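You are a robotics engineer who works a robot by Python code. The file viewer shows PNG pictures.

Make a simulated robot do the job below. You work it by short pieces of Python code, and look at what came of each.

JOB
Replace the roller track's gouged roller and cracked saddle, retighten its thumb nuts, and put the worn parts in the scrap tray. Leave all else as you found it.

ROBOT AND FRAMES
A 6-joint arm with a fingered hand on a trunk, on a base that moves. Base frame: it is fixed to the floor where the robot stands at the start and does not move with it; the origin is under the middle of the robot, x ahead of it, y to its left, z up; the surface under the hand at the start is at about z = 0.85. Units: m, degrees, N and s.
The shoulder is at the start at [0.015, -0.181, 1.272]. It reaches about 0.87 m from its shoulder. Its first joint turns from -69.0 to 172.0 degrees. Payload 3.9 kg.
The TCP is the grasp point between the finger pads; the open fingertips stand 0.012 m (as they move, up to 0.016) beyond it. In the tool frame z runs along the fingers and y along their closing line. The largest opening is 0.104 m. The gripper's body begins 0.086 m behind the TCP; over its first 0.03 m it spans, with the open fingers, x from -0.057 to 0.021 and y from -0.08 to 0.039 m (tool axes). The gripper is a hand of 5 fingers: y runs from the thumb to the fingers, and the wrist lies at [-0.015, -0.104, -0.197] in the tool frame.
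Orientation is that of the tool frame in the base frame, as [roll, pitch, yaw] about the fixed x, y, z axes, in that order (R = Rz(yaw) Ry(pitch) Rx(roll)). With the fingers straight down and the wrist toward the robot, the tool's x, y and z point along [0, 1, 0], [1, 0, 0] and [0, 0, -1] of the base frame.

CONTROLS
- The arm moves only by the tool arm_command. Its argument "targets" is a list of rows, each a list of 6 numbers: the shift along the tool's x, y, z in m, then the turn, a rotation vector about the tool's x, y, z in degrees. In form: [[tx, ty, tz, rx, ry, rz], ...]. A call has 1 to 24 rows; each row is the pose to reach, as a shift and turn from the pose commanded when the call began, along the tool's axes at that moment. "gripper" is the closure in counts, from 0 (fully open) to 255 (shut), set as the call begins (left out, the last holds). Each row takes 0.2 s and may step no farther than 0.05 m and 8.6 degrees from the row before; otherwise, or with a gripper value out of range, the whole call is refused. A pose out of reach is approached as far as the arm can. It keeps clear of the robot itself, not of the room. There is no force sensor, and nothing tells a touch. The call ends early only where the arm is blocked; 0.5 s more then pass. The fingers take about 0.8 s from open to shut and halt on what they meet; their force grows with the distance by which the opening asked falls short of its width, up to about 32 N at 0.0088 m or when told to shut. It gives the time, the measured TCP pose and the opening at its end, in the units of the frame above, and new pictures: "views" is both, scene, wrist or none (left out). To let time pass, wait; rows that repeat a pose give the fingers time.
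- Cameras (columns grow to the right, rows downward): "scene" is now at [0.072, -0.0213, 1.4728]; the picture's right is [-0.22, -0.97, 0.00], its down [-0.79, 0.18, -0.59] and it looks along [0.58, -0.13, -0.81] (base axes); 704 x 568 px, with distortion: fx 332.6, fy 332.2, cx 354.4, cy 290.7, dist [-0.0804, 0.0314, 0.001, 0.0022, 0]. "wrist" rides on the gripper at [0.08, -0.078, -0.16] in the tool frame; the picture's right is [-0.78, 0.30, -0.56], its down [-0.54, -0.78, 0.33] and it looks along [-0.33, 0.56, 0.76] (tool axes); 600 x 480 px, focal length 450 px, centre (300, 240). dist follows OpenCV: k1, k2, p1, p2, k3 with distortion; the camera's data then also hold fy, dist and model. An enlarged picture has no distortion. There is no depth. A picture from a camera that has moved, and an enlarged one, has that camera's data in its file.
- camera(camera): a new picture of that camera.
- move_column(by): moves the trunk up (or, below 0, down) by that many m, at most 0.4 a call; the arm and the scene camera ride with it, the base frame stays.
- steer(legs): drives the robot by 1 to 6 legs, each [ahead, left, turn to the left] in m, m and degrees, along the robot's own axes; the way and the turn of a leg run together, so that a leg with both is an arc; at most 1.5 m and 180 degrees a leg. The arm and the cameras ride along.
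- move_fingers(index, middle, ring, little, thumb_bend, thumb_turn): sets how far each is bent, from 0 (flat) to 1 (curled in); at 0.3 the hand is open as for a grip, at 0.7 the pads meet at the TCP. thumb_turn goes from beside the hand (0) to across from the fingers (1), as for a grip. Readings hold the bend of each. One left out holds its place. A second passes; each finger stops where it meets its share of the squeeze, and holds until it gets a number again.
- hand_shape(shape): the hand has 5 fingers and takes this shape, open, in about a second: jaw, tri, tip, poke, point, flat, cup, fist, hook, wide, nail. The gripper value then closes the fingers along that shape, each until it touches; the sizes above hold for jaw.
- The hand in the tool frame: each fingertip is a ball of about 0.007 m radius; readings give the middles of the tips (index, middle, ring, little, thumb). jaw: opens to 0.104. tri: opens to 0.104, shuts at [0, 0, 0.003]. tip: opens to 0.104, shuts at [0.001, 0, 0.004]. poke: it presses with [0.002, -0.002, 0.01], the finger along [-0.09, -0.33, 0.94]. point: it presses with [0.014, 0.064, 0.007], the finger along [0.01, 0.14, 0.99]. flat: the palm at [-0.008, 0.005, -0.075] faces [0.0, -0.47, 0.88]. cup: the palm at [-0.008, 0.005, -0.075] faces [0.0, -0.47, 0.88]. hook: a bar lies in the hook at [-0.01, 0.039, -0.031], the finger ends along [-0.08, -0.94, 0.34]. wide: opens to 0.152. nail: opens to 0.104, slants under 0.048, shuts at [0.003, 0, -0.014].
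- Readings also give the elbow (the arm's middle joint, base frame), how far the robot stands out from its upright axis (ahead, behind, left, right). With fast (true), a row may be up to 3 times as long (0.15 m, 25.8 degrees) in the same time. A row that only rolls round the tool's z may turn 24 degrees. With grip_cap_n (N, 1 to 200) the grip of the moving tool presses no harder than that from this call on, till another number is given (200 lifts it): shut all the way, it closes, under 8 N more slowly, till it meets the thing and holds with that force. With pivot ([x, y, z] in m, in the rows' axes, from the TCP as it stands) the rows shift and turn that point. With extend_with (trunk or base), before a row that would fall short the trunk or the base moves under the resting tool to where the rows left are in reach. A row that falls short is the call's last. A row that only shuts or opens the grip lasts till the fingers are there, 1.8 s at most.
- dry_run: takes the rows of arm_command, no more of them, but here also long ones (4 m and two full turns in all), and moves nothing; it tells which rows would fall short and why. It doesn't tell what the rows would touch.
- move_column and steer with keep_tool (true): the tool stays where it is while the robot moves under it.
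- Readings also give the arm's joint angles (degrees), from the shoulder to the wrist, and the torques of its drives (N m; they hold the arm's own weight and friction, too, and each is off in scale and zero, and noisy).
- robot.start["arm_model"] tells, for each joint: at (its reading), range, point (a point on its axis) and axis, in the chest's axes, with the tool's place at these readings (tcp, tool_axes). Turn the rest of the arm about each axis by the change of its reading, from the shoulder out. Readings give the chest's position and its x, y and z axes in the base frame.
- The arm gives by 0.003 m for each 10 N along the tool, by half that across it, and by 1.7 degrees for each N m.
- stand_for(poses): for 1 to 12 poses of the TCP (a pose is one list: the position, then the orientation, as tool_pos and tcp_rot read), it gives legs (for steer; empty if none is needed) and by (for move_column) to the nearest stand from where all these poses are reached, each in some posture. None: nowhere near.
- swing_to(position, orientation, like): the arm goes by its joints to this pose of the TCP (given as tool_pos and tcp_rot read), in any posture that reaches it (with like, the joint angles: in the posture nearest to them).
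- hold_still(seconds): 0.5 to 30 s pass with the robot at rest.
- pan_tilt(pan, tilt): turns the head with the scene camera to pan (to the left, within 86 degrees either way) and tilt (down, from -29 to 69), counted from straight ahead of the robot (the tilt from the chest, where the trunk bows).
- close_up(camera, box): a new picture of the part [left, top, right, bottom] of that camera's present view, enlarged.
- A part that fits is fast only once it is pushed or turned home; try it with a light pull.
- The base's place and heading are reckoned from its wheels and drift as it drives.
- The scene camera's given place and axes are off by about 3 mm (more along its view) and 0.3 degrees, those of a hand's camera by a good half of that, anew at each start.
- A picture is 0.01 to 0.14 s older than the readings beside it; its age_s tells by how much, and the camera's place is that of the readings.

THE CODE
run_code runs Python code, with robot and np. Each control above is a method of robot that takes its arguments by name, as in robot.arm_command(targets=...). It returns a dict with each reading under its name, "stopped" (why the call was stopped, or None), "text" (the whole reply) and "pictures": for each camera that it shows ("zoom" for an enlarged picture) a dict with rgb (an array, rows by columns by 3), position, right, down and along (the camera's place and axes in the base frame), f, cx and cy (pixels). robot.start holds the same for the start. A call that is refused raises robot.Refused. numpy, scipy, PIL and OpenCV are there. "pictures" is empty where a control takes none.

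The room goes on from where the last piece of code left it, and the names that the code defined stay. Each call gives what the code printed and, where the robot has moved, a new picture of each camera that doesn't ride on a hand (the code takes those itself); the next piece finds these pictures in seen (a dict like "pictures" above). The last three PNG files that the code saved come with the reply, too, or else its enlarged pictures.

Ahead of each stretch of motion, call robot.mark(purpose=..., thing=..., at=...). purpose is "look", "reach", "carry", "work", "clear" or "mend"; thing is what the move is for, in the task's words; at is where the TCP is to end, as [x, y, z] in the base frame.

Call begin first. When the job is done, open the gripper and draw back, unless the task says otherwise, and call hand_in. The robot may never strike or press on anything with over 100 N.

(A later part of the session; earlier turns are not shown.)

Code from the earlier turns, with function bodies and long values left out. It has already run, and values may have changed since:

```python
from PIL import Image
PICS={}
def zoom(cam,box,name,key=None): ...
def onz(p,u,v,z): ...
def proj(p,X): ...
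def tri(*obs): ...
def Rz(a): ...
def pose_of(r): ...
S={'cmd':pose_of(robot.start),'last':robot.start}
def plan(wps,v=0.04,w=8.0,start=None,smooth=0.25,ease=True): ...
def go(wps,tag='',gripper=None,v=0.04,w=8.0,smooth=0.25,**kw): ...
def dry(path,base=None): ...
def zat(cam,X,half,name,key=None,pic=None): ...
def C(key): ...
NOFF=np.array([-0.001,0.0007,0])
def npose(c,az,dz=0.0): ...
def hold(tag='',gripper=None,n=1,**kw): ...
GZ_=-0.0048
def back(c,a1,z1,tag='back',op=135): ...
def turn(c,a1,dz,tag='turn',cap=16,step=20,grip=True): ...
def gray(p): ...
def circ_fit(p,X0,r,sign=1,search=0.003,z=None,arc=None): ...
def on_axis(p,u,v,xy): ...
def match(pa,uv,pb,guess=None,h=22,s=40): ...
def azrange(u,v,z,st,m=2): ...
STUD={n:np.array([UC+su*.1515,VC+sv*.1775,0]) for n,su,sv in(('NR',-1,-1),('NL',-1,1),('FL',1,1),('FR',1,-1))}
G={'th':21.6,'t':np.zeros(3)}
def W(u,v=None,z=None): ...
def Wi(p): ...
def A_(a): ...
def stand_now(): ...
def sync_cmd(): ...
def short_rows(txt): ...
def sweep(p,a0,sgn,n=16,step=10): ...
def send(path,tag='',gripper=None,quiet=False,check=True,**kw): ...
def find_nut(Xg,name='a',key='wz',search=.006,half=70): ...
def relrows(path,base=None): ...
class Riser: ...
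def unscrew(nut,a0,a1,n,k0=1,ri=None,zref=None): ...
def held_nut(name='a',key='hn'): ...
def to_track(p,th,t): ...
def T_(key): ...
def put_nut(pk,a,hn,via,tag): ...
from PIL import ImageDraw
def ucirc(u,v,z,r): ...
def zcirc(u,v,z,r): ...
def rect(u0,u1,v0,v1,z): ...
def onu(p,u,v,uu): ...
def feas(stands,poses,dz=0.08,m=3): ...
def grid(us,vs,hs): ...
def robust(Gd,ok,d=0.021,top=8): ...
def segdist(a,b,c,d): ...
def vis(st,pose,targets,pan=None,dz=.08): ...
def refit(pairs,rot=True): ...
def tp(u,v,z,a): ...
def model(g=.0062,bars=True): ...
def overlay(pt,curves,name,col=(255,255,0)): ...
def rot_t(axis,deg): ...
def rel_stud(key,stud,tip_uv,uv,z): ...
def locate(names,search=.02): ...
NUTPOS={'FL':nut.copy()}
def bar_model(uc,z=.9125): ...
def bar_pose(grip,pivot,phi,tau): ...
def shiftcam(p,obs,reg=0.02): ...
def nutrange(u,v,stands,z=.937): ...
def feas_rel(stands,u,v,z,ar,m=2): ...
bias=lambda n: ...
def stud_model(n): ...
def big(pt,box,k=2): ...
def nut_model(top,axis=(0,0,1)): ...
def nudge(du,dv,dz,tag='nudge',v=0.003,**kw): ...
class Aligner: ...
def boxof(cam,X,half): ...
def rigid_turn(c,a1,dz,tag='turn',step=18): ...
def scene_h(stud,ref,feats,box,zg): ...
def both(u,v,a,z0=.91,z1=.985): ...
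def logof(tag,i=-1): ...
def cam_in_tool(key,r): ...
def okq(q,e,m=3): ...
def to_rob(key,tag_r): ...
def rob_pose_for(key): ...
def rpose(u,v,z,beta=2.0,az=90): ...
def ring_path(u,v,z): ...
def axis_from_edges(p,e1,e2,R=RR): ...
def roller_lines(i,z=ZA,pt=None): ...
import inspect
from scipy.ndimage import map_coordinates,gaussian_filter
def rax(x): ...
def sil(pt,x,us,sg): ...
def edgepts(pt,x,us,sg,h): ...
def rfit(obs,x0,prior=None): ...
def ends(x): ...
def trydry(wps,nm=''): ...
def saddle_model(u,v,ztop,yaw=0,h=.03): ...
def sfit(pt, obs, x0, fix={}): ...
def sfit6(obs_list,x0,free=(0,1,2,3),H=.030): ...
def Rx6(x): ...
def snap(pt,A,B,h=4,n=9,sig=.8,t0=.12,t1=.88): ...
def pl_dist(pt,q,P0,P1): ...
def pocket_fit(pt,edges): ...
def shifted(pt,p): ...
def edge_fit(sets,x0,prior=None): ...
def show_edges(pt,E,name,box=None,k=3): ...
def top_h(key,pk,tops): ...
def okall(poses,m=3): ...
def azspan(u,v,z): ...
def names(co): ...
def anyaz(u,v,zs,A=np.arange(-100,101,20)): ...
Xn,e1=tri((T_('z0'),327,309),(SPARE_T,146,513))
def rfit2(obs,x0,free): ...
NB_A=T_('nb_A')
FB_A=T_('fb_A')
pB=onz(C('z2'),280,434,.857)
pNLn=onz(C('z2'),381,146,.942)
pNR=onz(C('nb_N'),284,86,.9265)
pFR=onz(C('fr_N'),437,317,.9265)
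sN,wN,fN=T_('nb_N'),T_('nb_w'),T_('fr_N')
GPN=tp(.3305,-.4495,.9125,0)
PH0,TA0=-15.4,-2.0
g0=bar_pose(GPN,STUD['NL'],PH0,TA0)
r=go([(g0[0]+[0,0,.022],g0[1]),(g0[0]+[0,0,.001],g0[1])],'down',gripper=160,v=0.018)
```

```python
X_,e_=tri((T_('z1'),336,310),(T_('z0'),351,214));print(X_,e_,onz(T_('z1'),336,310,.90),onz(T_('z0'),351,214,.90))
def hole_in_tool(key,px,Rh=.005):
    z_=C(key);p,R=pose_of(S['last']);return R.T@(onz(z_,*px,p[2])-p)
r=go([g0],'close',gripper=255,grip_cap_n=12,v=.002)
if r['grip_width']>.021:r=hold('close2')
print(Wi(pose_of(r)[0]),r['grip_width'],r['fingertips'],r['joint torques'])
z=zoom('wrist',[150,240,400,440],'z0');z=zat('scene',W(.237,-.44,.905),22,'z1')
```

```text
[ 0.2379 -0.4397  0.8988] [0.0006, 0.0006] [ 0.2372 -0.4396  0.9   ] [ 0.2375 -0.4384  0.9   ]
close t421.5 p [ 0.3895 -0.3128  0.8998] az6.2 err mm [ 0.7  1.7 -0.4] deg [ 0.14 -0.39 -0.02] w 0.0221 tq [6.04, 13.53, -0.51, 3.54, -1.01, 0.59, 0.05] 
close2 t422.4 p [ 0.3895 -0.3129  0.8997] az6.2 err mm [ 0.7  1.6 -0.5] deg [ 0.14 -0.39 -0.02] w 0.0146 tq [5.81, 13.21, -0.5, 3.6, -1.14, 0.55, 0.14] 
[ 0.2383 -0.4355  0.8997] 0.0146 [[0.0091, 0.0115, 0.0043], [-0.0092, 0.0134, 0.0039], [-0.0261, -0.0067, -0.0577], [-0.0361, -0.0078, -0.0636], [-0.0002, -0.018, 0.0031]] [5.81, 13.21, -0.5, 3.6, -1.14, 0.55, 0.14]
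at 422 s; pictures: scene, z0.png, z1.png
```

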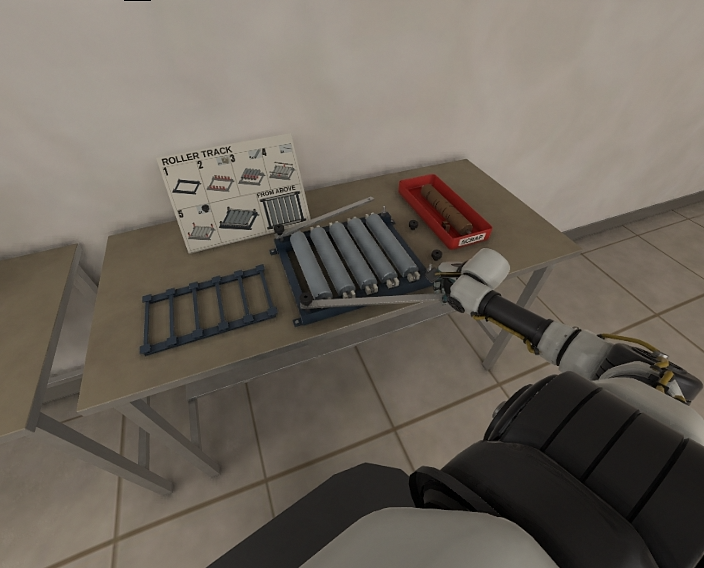

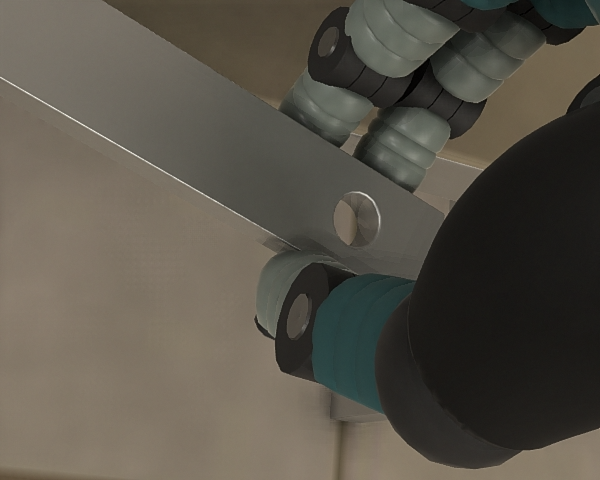

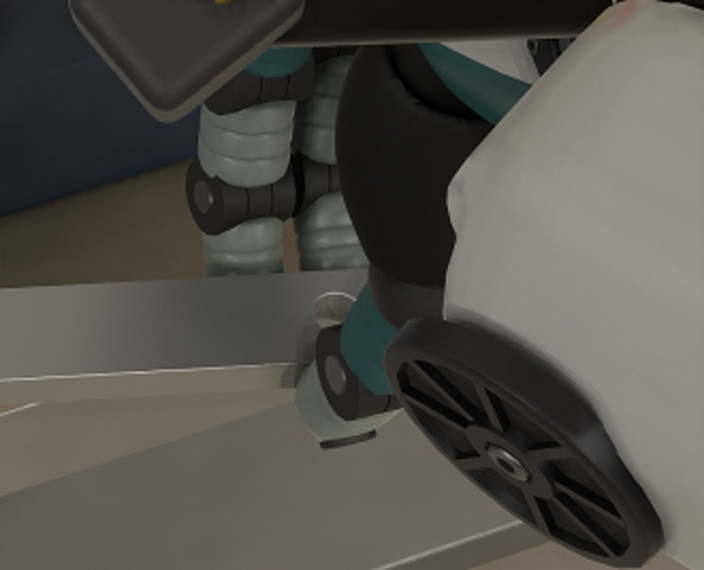

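```python
robot.mark(purpose='carry',thing='near keeper bar',at=list(W(.3325,-.4495,.9125)))
BP=lambda ph,ta,n='NL':bar_pose(GPN,STUD[n],ph,ta)
r=go([BP(PH0,1.5),BP(PH0+2,4.2),BP(-9,5.2),BP(-4,5.2),BP(.3,5.2),BP(.3,4.3)],'swing',v=0.012,smooth=.2)
print(Wi(pose_of(r)[0]),r['grip_width'],r['fingertips'],r['joint torques'])
z=zoom('wrist',[150,240,400,440],'z0');z=zat('scene',W(.3305,-.4525,.925),20,'z1')
```

```text
swing t425.4 p [ 0.4827 -0.2888  0.938 ] az22.0 err mm [ 1.1  1.3 -0.9] deg [ 0.3  -0.2   0.11] w 0.0137 tq [11.42, 14.73, -0.37, 4.97, -1.68, 0.94, -0.04] 
[ 0.3339 -0.4475  0.938 ] 0.0137 [[0.008, 0.0116, 0.0042], [-0.0088, 0.0121, 0.0038], [-0.0253, -0.004, -0.0661], [-0.0379, -0.0052, -0.0707], [-0.0002, -0.018, 0.0031]] [11.42, 14.73, -0.37, 4.97, -1.68, 0.94, -0.04]
at 425 s; pictures: scene, z0.png, z1.png
```

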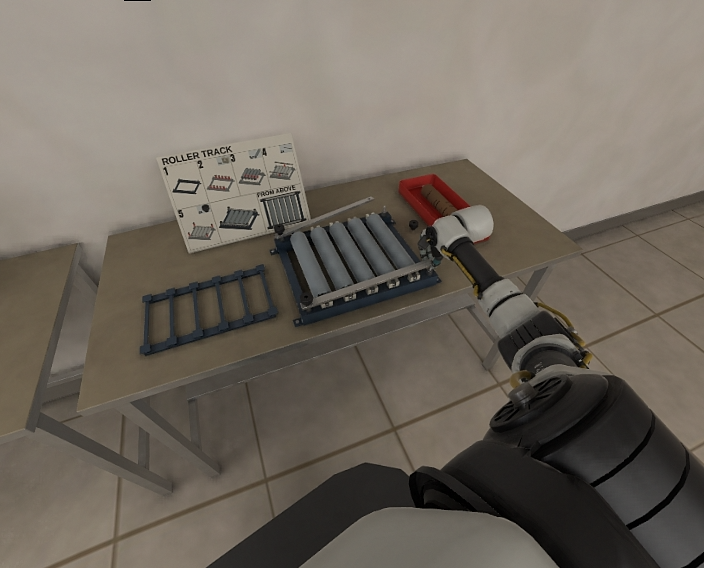

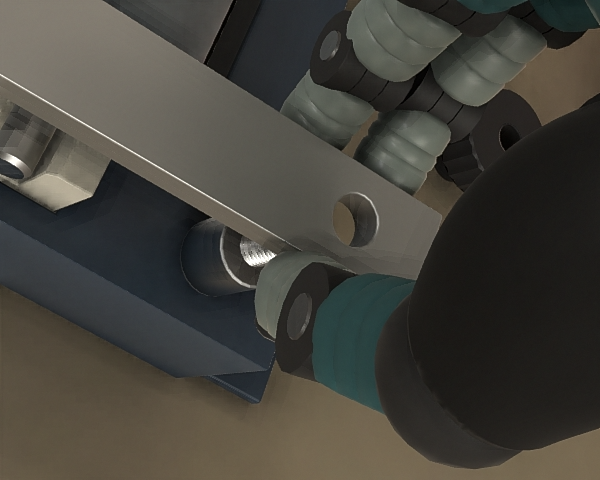

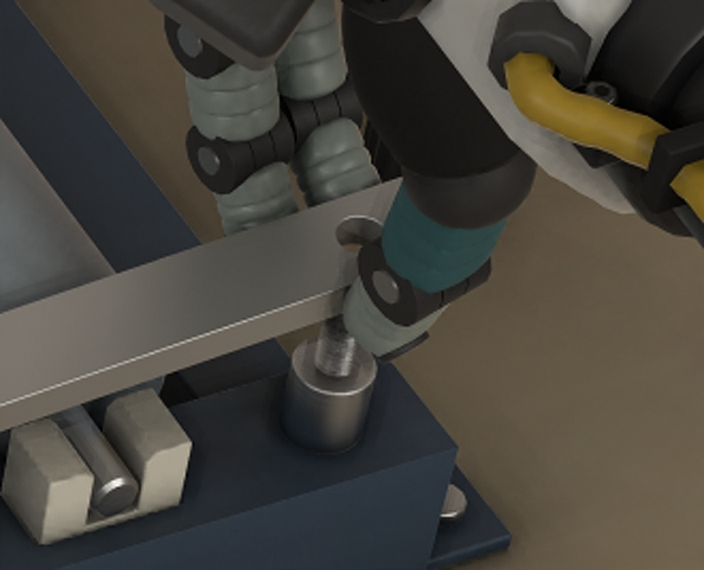

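```python
pw_t,ps_t=T_('z0'),T_('z1');cor=np.array([.3158,-.4738,.89])
print('corner',onz(pw_t,268,370,.89),onz(ps_t,456,447,.89),'standoff',onz(ps_t,334,364,.9065))
qw=shiftcam(pw_t,[(cor,268,370)]);qs=shiftcam(ps_t,[(cor,456,447),(np.r_[STUD['NR'][:2],.9065],334,364)])
X_,e_=tri((qw,356,219),(qs,362,234));print('hole',X_,e_,'rel stud',((X_-np.r_[STUD['NR'][:2],.9265])*1e3).round(1))
for z_ in(.936,.938):print(z_,onz(qw,356,219,z_),onz(qs,362,234,z_))
md=[zcirc(*X_,.005),zcirc(*STUD['NR'][:2],.9065,.009),zcirc(*STUD['NR'][:2],.89,.009),zcirc(*STUD['NR'][:2],.9065,.004),zcirc(*STUD['NR'][:2],.9265,.0028)]
overlay(qw,md,'o0');overlay(qs,md,'o1')
```

```text
corner [ 0.3147 -0.4733  0.89  ] [ 0.3158 -0.4733  0.89  ] standoff [ 0.3305 -0.452   0.9065]
hole [ 0.3314 -0.4523  0.939 ] [0.0003, 0.0003] rel stud [ 0.9  0.2 12.5]
0.936 [ 0.333  -0.4539  0.936 ] [ 0.3341 -0.4549  0.936 ]
0.938 [ 0.332  -0.4526  0.938 ] [ 0.3324 -0.4534  0.938 ]
at 425 s; pictures: o0.png, o1.png
```

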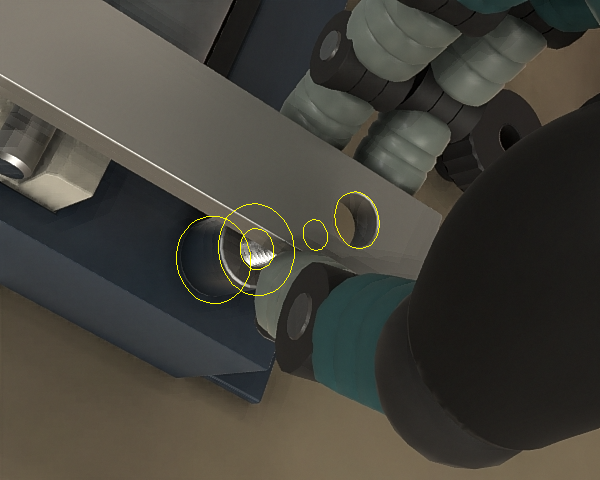

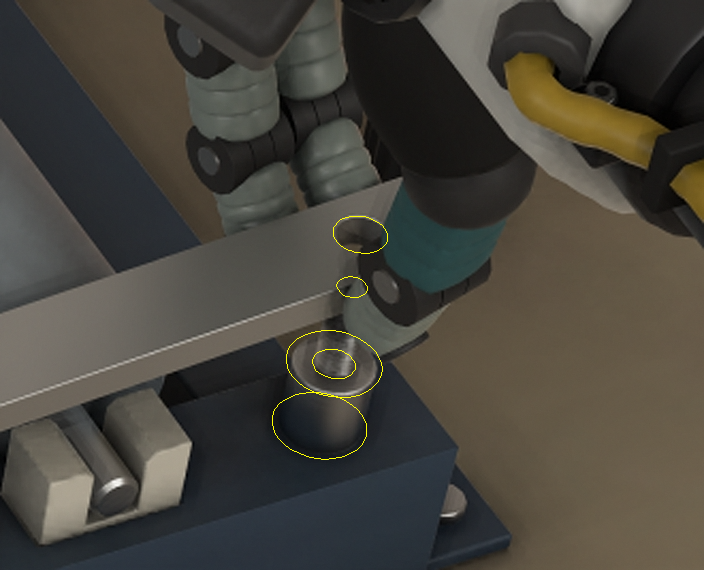

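```python
def BPo(ph,ta,dv=0,n='NL'):
    p_,R_=BP(ph,ta,n);return p_+Rz(G['th'])@[0,dv,0],R_
r=go([BPo(.15,3.8,.0004),BPo(.15,2.3,.0004)],'onto',v=0.004)
print(Wi(pose_of(r)[0]),r['grip_width'],r['joint torques'])
z=zoom('wrist',[150,240,400,440],'z0');z=zat('scene',W(.3305,-.4525,.925),20,'z1')
```

```text
onto t427.4 p [ 0.4825 -0.2891  0.9266] az21.7 err mm [ 1.6  1.7 -0. ] deg [ 0.11 -0.28 -0.05] w 0.0137 tq [11.04, 14.3, -0.57, 5.58, -0.99, 0.73, 0.0] 
[ 0.3336 -0.4477  0.9266] 0.0137 [11.04, 14.3, -0.57, 5.58, -0.99, 0.73, 0.0]
at 427 s; pictures: scene, z0.png, z1.png
```

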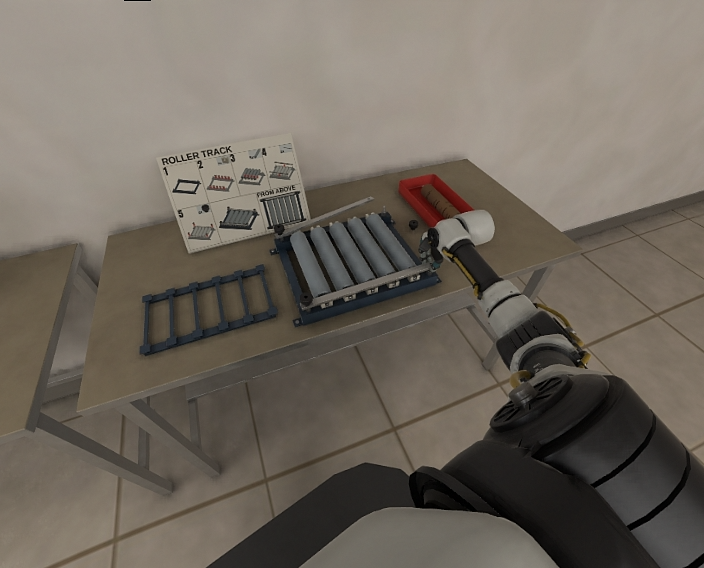

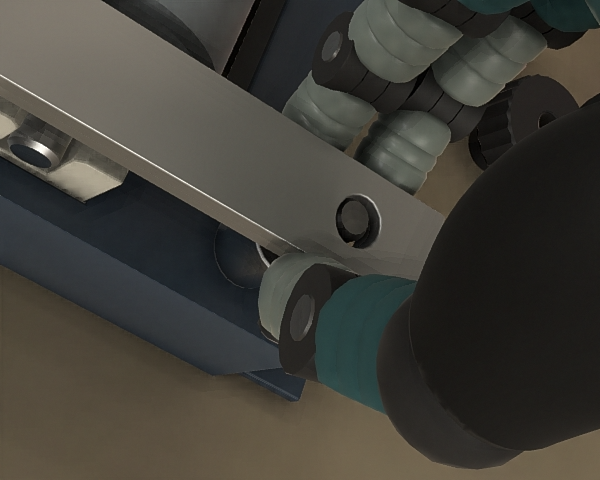

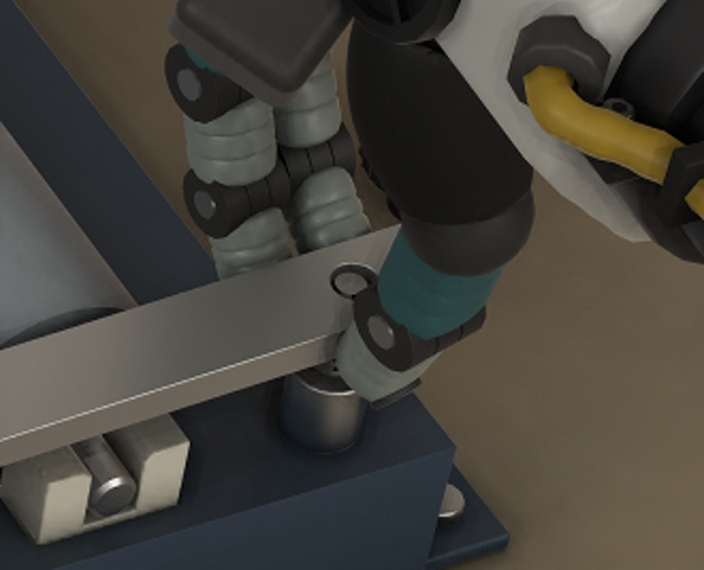

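```python
r=go([BPo(.15,-.15,.0004)],'seat',v=0.005)
print(Wi(pose_of(r)[0]),r['grip_width'],r['joint torques'])
robot.mark(purpose='clear',thing='near keeper bar',at=list(W(.331,-.4495,.96)))
r=hold('open',gripper=160)
r=go([tp(.3315,-.449,.96,0)],'up',v=0.02)
z=zat('scene',W(.3305,-.4525,.915),20,'z1')
print(NOFF,GZ_)
cN=W(*NUTPOS['NL_N'][:2],.9420)
print(azrange(.3305,-.0975,.937,stand_now()),azrange(.3305,-.0975,.965,stand_now()))
w_=[tp(.335,-.40,.965,10),npose(cN,A_(100),.023),npose(cN,A_(100),GZ_)]
print(dry(plan(w_,.04,8))[:300])
```

```text
seat t428.7 p [ 0.4816 -0.2889  0.9128] az21.7 err mm [0.6 2.3 1.2] deg [ 0.4  -0.59 -0.06] w 0.0137 tq [10.74, 13.21, -0.24, 4.34, -1.1, 0.48, -0.09] 
[ 0.3328 -0.4471  0.9128] 0.0137 [10.74, 13.21, -0.24, 4.34, -1.1, 0.48, -0.09]
open t430.3 p [ 0.4814 -0.2894  0.9123] az21.7 err mm [0.4 1.8 0.7] deg [ 0.31 -0.63 -0.06] w 0.039 tq [11.39, 12.62, -0.55, 5.33, -0.76, 0.72, 0.07] 
up t431.6 p [ 0.4816 -0.2917  0.9592] az21.7 err mm [ 0.5 -0.6 -0.8] deg [ 0.44 -0.58  0.09] w 0.0388 tq [11.17, 13.2, -0.27, 4.68, -0.74, 0.7, 0.03] 
[-0.001   0.0007  0.    ] -0.0048
[(-106, 108)] [(-111, 113)]
every row is in reach
fingertips at the last pose, as now bent (base frame): [[0.329, 0.054, 0.935], [0.344, 0.064, 0.935], [0.375, 0.043, 0.994], [0.385, 0.048, 1.001], [0.365, 0.013, 0.936]]
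at 432 s; pictures: scene, z1.png
```

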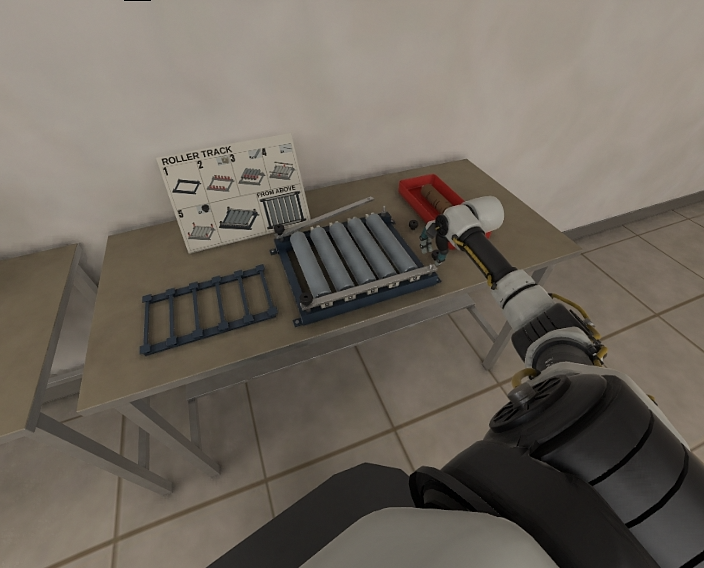

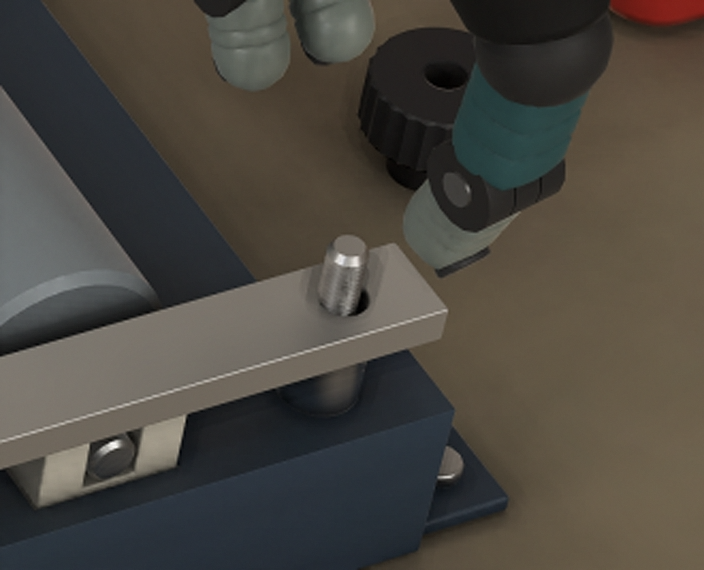

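```python
print('bar corner',onz(T_('z1'),447,310,.9125))
z=zat('scene',W(.3305,-.085,.915),24,'z0','NLref');NLBOX=boxof(PICS['NLref']) if 'boxof' in globals() else None;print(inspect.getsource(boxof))
robot.mark(purpose='reach',thing='near left thumb nut',at=list(npose(cN,A_(100),GZ_)[0]))
r=go([tp(.335,-.40,.968,12),npose(cN,A_(100),.023)],'toNL',gripper=130,v=0.04,w=8)
Xn=find_nut(W(.3305,-.0975,.9418),'z1');print(Wi(Xn),Wi(pose_of(r)[0]),Wi(S['cmd'][0]))
```

```text
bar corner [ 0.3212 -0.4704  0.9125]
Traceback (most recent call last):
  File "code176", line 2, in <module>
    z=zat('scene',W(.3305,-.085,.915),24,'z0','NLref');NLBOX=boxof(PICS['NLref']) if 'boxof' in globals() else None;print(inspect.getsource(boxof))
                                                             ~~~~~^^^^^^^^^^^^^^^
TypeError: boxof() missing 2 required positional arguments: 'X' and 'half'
at 432 s; pictures: z0.png
```

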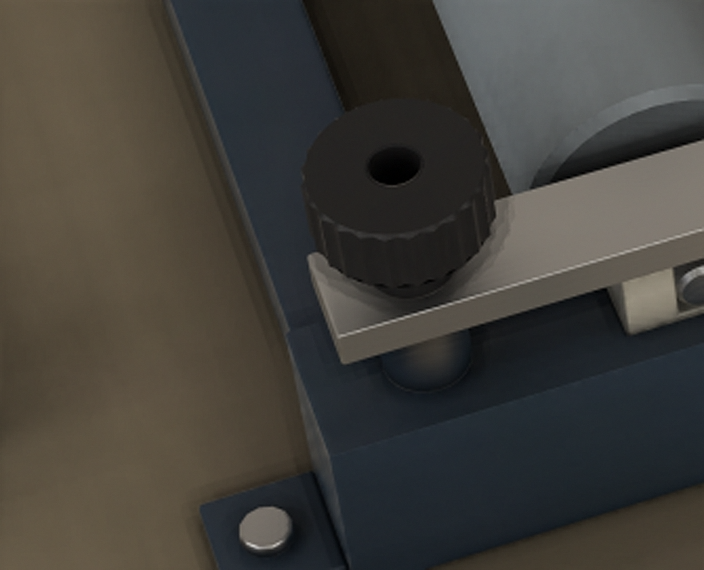

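```python
def nut_height(n,ref=None,half=24,name='z0',feat=None,zg=.941):
    """nut top height from the scene camera; feat: list of (track point, guess px in ref)"""
    z_=zat('scene',W(STUD[n][0],STUD[n][1]+(.0125 if n[1]=='L' else -.0125),.912),half,name,'nh');p=T_('nh');obs=[]
    for uv,Xk in feat:
        m,q=match(ref,uv,p,guess=proj(p,Xk),h=14,s=30)
        if q>.8:obs.append((Xk,*m))
    q_=shiftcam(p,obs,.02) if obs else p
    c,sc=circ_fit(q_,np.r_[STUD[n][:2],zg],.0043,search=.003);return on_axis(q_,*c,STUD[n]).round(5),len(obs),round(sc,2)
NLref=T_('NLref');NLfeat=[(np.array([265.,526]),np.array([.3305,-.0637,.857])),(np.array([332.,455]),np.array([.3158,-.0762,.89]))]
print([onz(NLref,*uv,X[2]) for uv,X in NLfeat]);print(nut_height('NL',NLref,feat=NLfeat))
robot.mark(purpose='reach',thing='near left thumb nut',at=list(npose(cN,A_(100),GZ_)[0]))
r=go([tp(.335,-.40,.968,12),npose(cN,A_(100),.023)],'toNL',gripper=130,v=0.04,w=8)
Xn=find_nut(W(.3305,-.0975,.9418),'z1');print(Wi(Xn),Wi(pose_of(r)[0]),Wi(S['cmd'][0]))
```

```text
[array([ 0.3309, -0.0631,  0.857 ]), array([ 0.316 , -0.0755,  0.89  ])]
(array([ 0.3305, -0.0972,  0.9418]), 2, np.float64(0.39))
toNL t434.9 p [0.3518 0.0373 0.9653] az121.8 err mm [1.9 1.4 0.3] deg [ 0.32 -0.51  0.19] w 0.0494 tq [18.29, 2.12, -0.63, 6.71, 0.1, 0.14, 0.13] 
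nut px [317.6 221.9] score 0.42 off mm [-1.1  1.6  0. ]
[ 0.3301 -0.0956  0.9418] [ 0.3322 -0.0961  0.9653] [ 0.33   -0.0967  0.965 ]
at 435 s; pictures: scene, z0.png, z1.png
```

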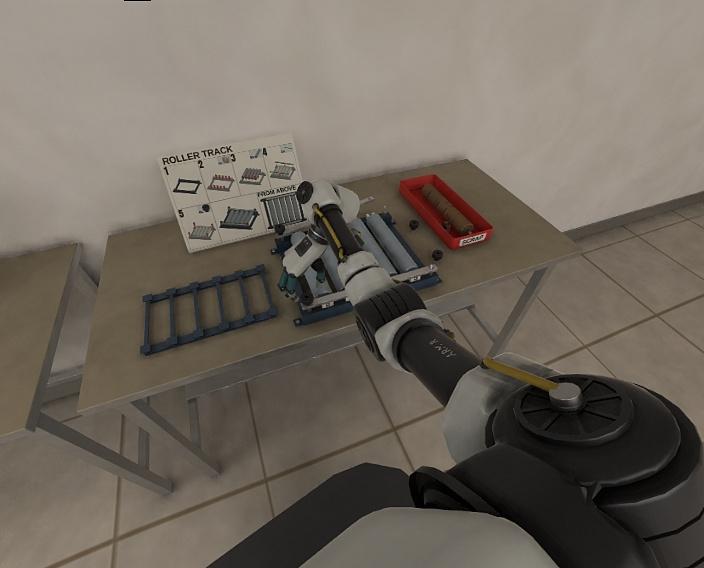

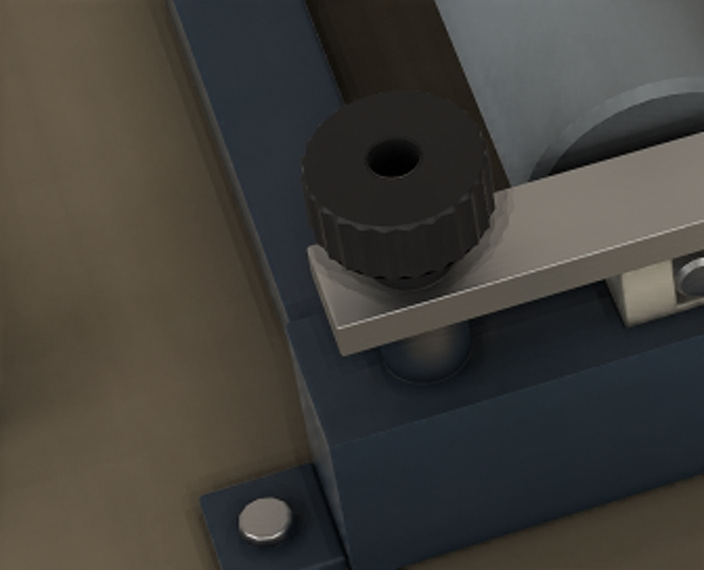

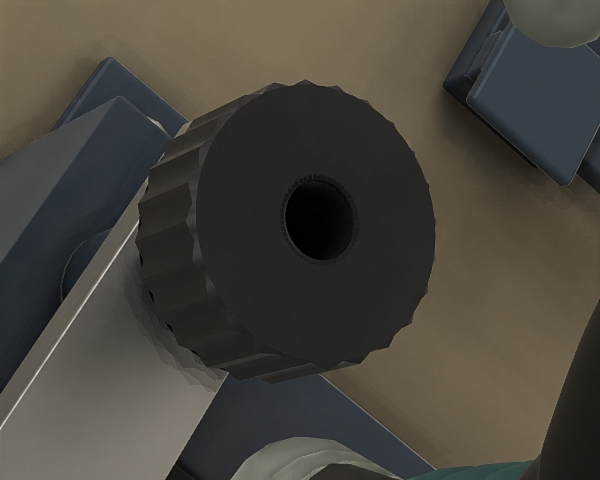

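```python
cN=W(.3288,-.0966,.9418);S['az']=A_(100)
r=go([npose(cN,A_(100),GZ_)],'down',v=0.012)
robot.mark(purpose='work',thing='near left thumb nut',at=list(cN+[0,0,GZ_]))
r=turn(cN,A_(-98),-.0007,'t1');print(r['fingertips'][0],r['fingertips'][1],r['fingertips'][4])
print(nut_height('NL',NLref,feat=NLfeat))
z=zat('wrist',cN,70,'z1')
```

```text
down t436.1 p [0.3495 0.0361 0.9382] az121.6 err mm [1.2 1.7 1.2] deg [ 0.31 -0.51 -0.01] w 0.0494 tq [18.28, 2.59, -0.46, 6.85, 0.04, 0.01, 0.09] 
t1 t440.2 p [0.3528 0.0381 0.9386] az-76.3 err mm [3.2 1.6 2.3] deg [ 0.5  -0.8   0.09] w 0.0223 tq [16.86, -0.12, -0.46, 5.14, -1.38, -2.03, -0.12] 
[0.0091, 0.0163, 0.004] [-0.0085, 0.0196, 0.0044] [0.0011, -0.0205, 0.0026]
(array([ 0.3307, -0.0965,  0.9459]), 1, np.float64(0.07))
at 440 s; pictures: scene, z0.png, z1.png
```

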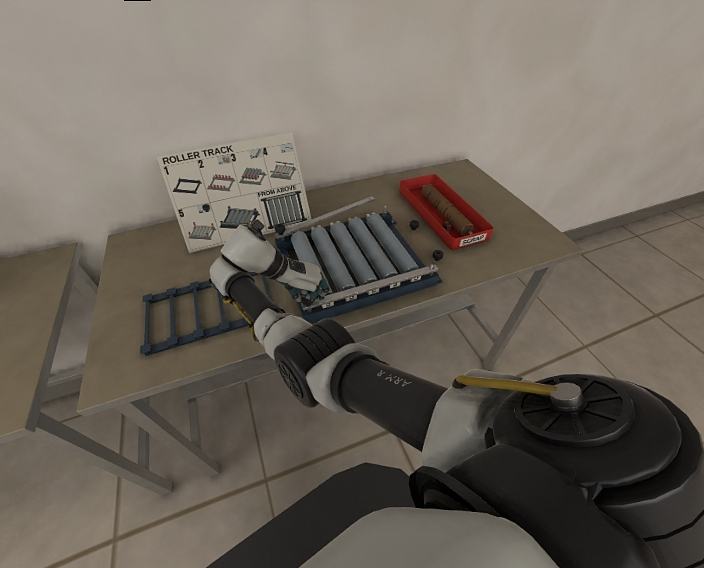

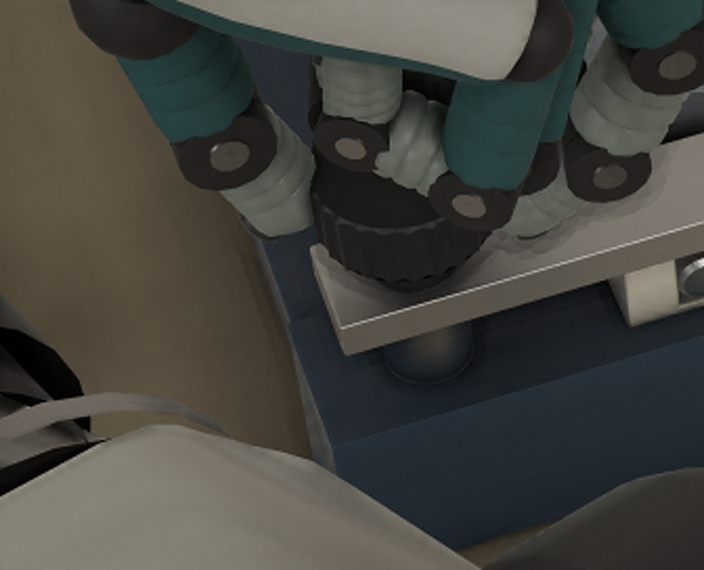

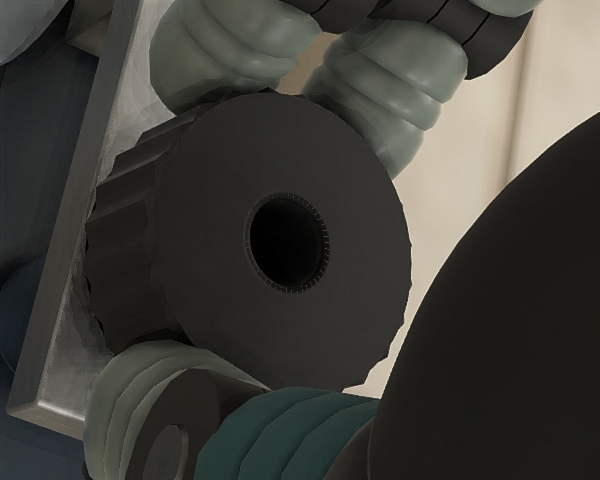

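```python
r=back(cN,A_(100),GZ_-.0007,op=130)
print(nut_height('NL',NLref,feat=NLfeat,name='z2'))
r=turn(cN,A_(-98),-.0007,'t2');print(r['fingertips'][0],r['fingertips'][1],r['fingertips'][4])
z=zat('wrist',cN,70,'z1')
```

```text
back t443.7 p [0.3488 0.036  0.9373] az121.7 err mm [0.5 1.6 1. ] deg [ 0.31 -0.51  0.09] w 0.0512 tq [19.01, 2.69, -0.25, 6.21, -0.01, -0.06, 0.1] 
(array([ 0.3305, -0.0974,  0.941 ]), 2, np.float64(0.38))
t2 t447.8 p [0.3506 0.0397 0.9382] az-76.7 err mm [1.  3.2 2.6] deg [ 0.02 -0.51 -0.31] w 0.0236 tq [17.99, 1.06, -0.46, 5.12, -1.58, -1.29, 0.03] 
[0.0101, 0.0166, 0.0052] [-0.0086, 0.0187, 0.0025] [-0.0003, -0.0204, 0.0032]
at 448 s; pictures: scene, z2.png, z1.png
```

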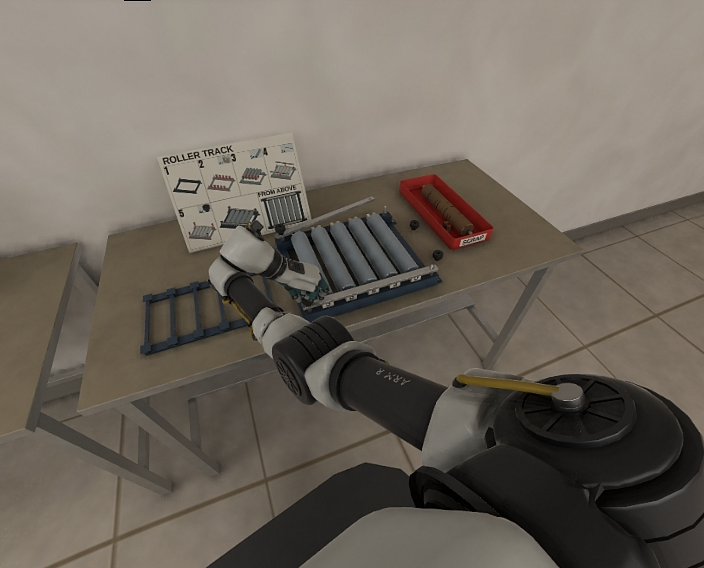

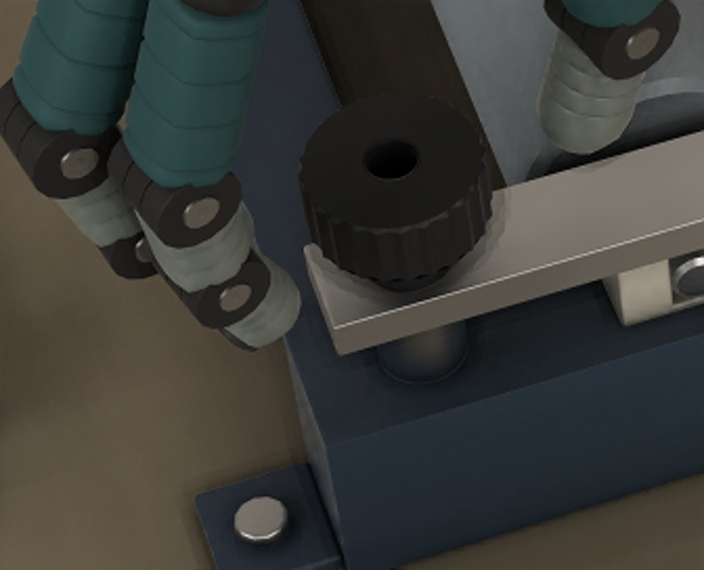

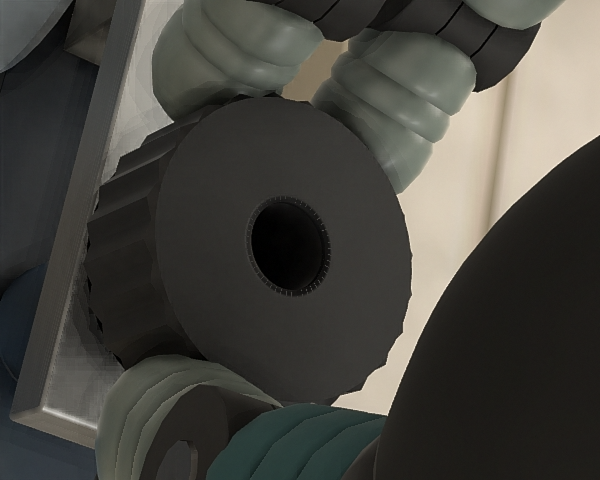

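```python
r=back(cN,A_(100),GZ_-.0013,op=130)
print(nut_height('NL',NLref,feat=NLfeat,name='z2'))
r=turn(cN,A_(-5),-.0003,'t3',cap=26);print(r['fingertips'][0],r['fingertips'][1],r['fingertips'][4])
z=zat('wrist',cN,70,'z1')
```

```text
back t451.4 p [0.3493 0.0359 0.9375] az121.7 err mm [1.  1.5 1.8] deg [ 0.66 -0.3   0.09] w 0.0507 tq [18.29, 3.22, -0.19, 6.58, 0.13, 0.01, 0.15] 
(array([ 0.3305, -0.0973,  0.9409]), 2, np.float64(0.38))
t3 t454.8 p [0.3485 0.042  0.9371] az16.8 err mm [0.7 5.7 1.7] deg [ 0.88 -0.15  0.19] w 0.0201 tq [13.47, 4.09, -0.77, 6.64, -2.81, -0.12, -0.18] 
[0.0079, 0.0172, 0.0039] [-0.0094, 0.0187, 0.0039] [0.0012, -0.0181, 0.0021]
at 455 s; pictures: scene, z2.png, z1.png
```

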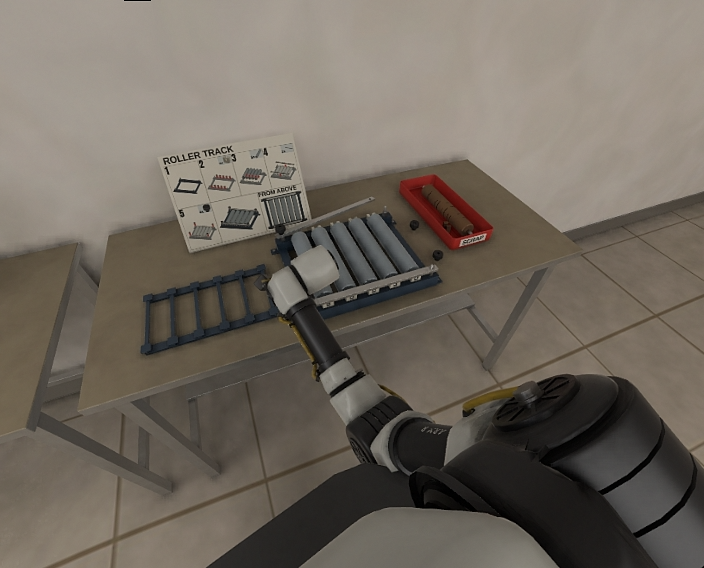

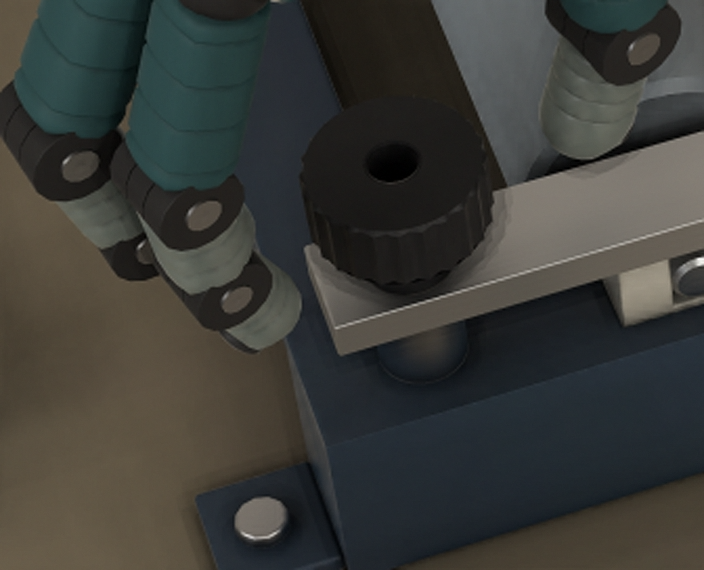

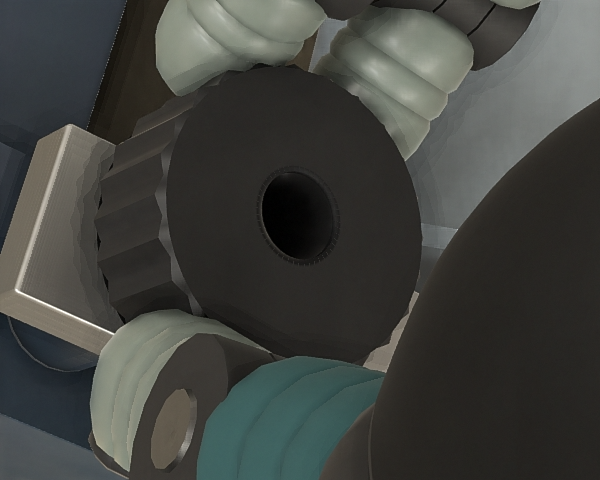

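```python
def knurl(key,ztop,n=None,show=None,guess=None):
    p=T_(key);Xg=guess if guess is not None else np.r_[STUD[n][:2],ztop]
    c,sc=circ_fit(p,Xg,.0043,search=.006);X=onz(p,*c,ztop);g=gaussian_filter(gray(p).astype(float),.7)
    d=p['position']-X;a0=np.arctan2(d[1],d[0]);A=a0+np.radians(np.arange(-70,25,.25));out=[]
    for dz in(-.003,-.005,-.007):
        uv=proj(p,X+np.c_[.0157*np.cos(A),.0157*np.sin(A),0*A+dz]);out.append(map_coordinates(g,[uv[:,1],uv[:,0]],order=1,mode='nearest'))
    s=np.log(np.mean(out,0)+5);s=s-gaussian_filter(s,40);w=np.hanning(len(A))
    sp={k:(s*w*np.exp(-1j*k*A)).sum() for k in range(16,33)}
    if show:overlay(p,[X+np.c_[.0157*np.cos(A),.0157*np.sin(A),0*A-.005],zcirc(*X,.016)],show)
    return X,sp,(A,s)
X_,sp,(A__,s__)=knurl('z1',.940,'NL','o0');print(X_,{k:round(abs(v),1) for k,v in sp.items()})
ph=lambda sp,k=24:(-np.degrees(np.angle(sp[k]))/k)%(360/k)
print(ph(sp))
PICS['kn0']=PICS['z1']
```

```text
[ 0.3309 -0.0955  0.94  ] {16: np.float64(4.2), 17: np.float64(4.1), 18: np.float64(3.0), 19: np.float64(1.7), 20: np.float64(3.0), 21: np.float64(5.6), 22: np.float64(7.7), 23: np.float64(8.7), 24: np.float64(8.4), 25: np.float64(7.0), 26: np.float64(4.9), 27: np.float64(2.8), 28: np.float64(1.2), 29: np.float64(0.9), 30: np.float64(1.1), 31: np.float64(1.0), 32: np.float64(0.6)}
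11.777856783904275
at 455 s; pictures: o0.png
```

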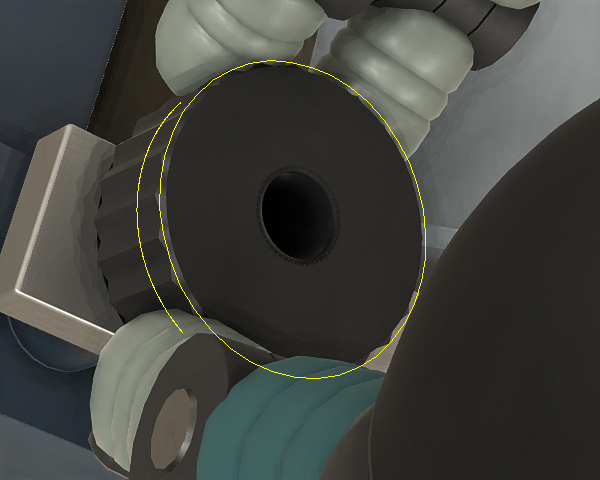

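```python
def kphase(n,zt=.940,name='z1'):
    zat('wrist',W(*STUD[n][:2],zt),70,name,'kn');X,sp,_=knurl('kn',zt,n);p,R=pose_of(S['last'])
    print('  knurl phase %.1f amp %.1f'%(ph(sp),abs(sp[24])),'nut in tool mm',(R.T@(W(*X)-p)*1e3).round(1),'tips x',[S['last']['fingertips'][i][:2] for i in(0,1,4)]);return ph(sp)
r=turn(cN,A_(-27.5),0,'t3b',cap=32,step=8);kphase('NL')
```

```text
t3b t456.0 p [0.3496 0.0426 0.9365] az-5.6 err mm [1.4 6.  1.1] deg [ 0.58 -0.26  0.29] w 0.0177 tq [12.81, 2.89, -0.38, 6.32, -2.87, -1.03, -0.25] 
  knurl phase 14.7 amp 2.5 nut in tool mm [-4.4  1.3 -3.5] tips x [[0.0106, 0.015], [-0.0079, 0.02], [-0.0022, -0.0194]]
at 456 s; pictures: scene, z1.png
```

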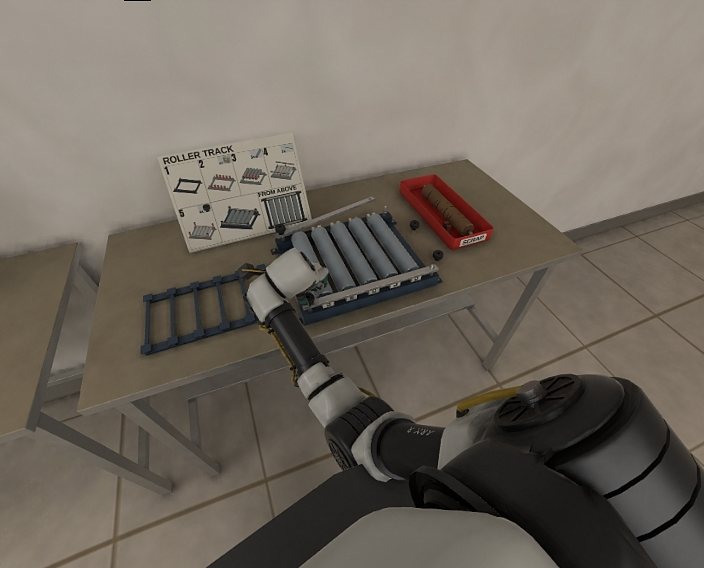

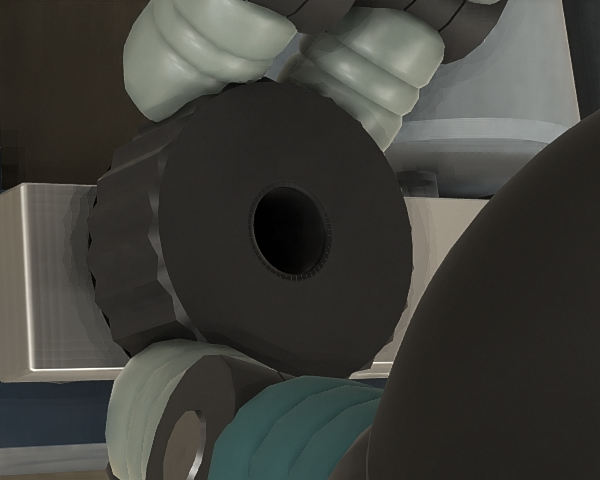

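```python
def unwrap(key,n,zt=.940,A=np.arange(0,360,.25)):
    p=T_(key);c,sc=circ_fit(p,np.r_[STUD[n][:2],zt],.0043,search=.007);X=onz(p,*c,zt);g=gray(p).astype(float);a=np.radians(A);rows=[]
    prof=[(r_,0) for r_ in np.arange(.0135,.016,.0001)]+[(.016,-d) for d in np.arange(0,.0185,.00025)]
    for r_,dz in prof:
        uv=proj(p,X+np.c_[r_*np.cos(a),r_*np.sin(a),0*a+dz]);rows.append(map_coordinates(g,[uv[:,1],uv[:,0]],order=1,mode='nearest'))
    return np.array(rows)
def show_unwrap(keys,n,a0,a1,name='o0',zt=.940):
    A=np.arange(a0,a1,.1);ims=[unwrap(k,n,zt,A) for k in keys];im=np.concatenate([np.clip((i/110.),0,1)**.6*255 for i in ims]);im=Image.fromarray(im.astype(np.uint8)).resize((len(A),im.shape[0]*2),Image.BICUBIC).convert('RGB');d=ImageDraw.Draw(im)
    for a_ in range(int(np.ceil(a0/15))*15,int(a1),15):
        x_=(a_-a0)/.1
        for j in range(len(keys)):y_=j*im.height/len(keys);d.line([x_,y_,x_,y_+25],fill=(255,255,0));d.text((x_+2,y_),str(a_),fill=(255,255,0))
    im.save(name+'.png')
PICS['kn1']=PICS['kn'];show_unwrap(['kn0','kn1'],'NL',50,170)
```

```text
at 456 s; pictures: o0.png
```

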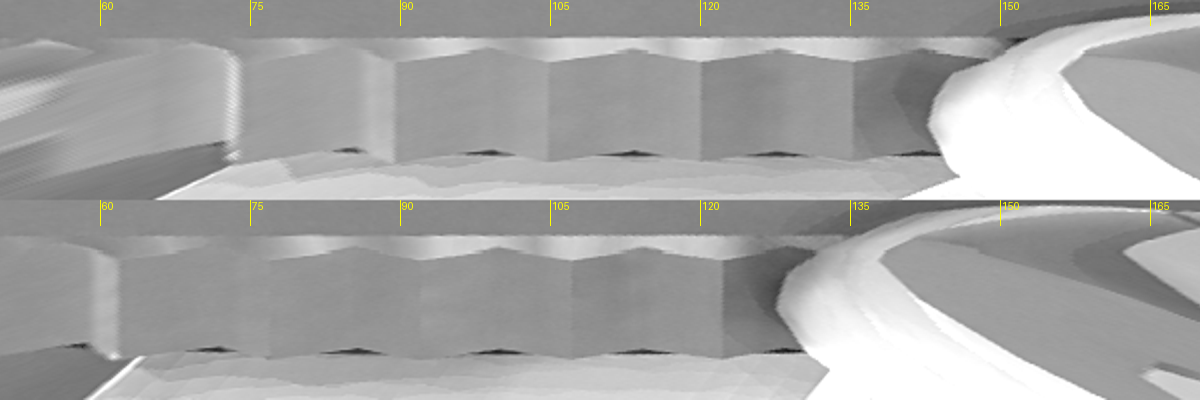

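```python
r=turn(cN,A_(-50),0,'t3c',step=8,grip=False);kphase('NL');PICS['kn2']=PICS['kn'];show_unwrap(['kn1','kn2'],'NL',20,140)
```

```text
t3c t457.2 p [0.3508 0.0425 0.9376] az-28.0 err mm [2.1 5.7 2.2] deg [ 0.92 -0.61  0.39] w 0.0175 tq [13.17, 1.6, -0.1, 6.77, -2.78, -1.59, -0.18] 
  knurl phase 12.5 amp 1.7 nut in tool mm [-5.1  1.3 -2.5] tips x [[0.0107, 0.0142], [-0.0079, 0.02], [-0.0028, -0.0188]]
at 457 s; pictures: scene, z1.png, o0.png
```

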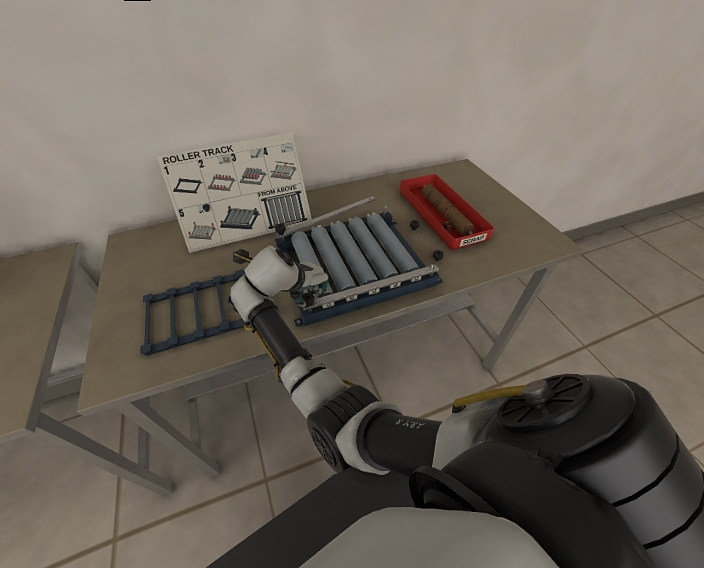

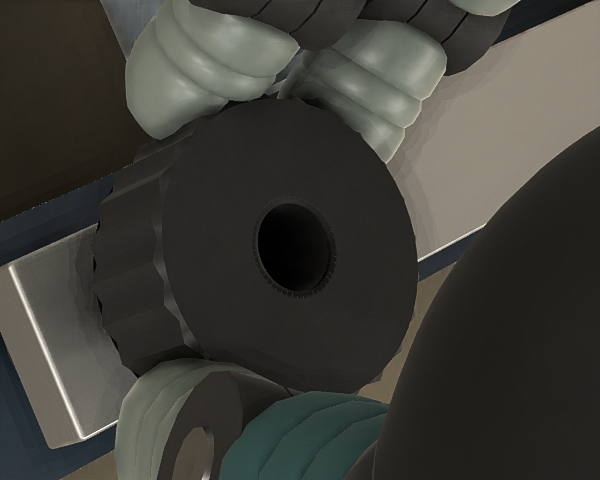

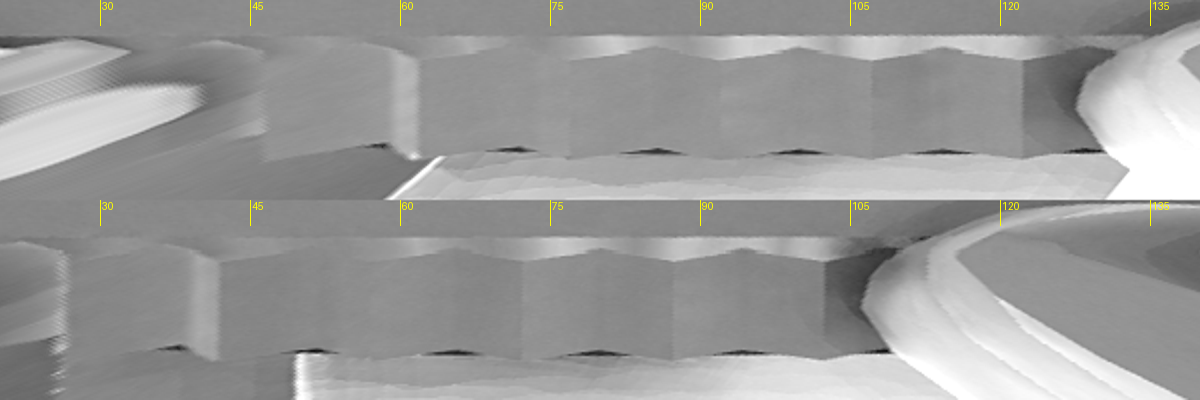

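```python
r=turn(cN,A_(-72.5),0,'t3d',step=8,grip=False);kphase('NL');PICS['kn3']=PICS['kn'];show_unwrap(['kn2','kn3'],'NL',0,120)
```

```text
t3d t458.3 p [0.3524 0.0412 0.9372] az-50.4 err mm [3.3 4.5 1.8] deg [ 0.52 -0.48  0.49] w 0.0173 tq [14.19, 0.07, -0.26, 6.38, -2.06, -2.75, -0.1] 
  knurl phase 8.1 amp 2.8 nut in tool mm [-4.5  2.4 -2.9] tips x [[0.0111, 0.0138], [-0.007, 0.0199], [-0.0034, -0.0189]]
at 458 s; pictures: scene, z1.png, o0.png
```

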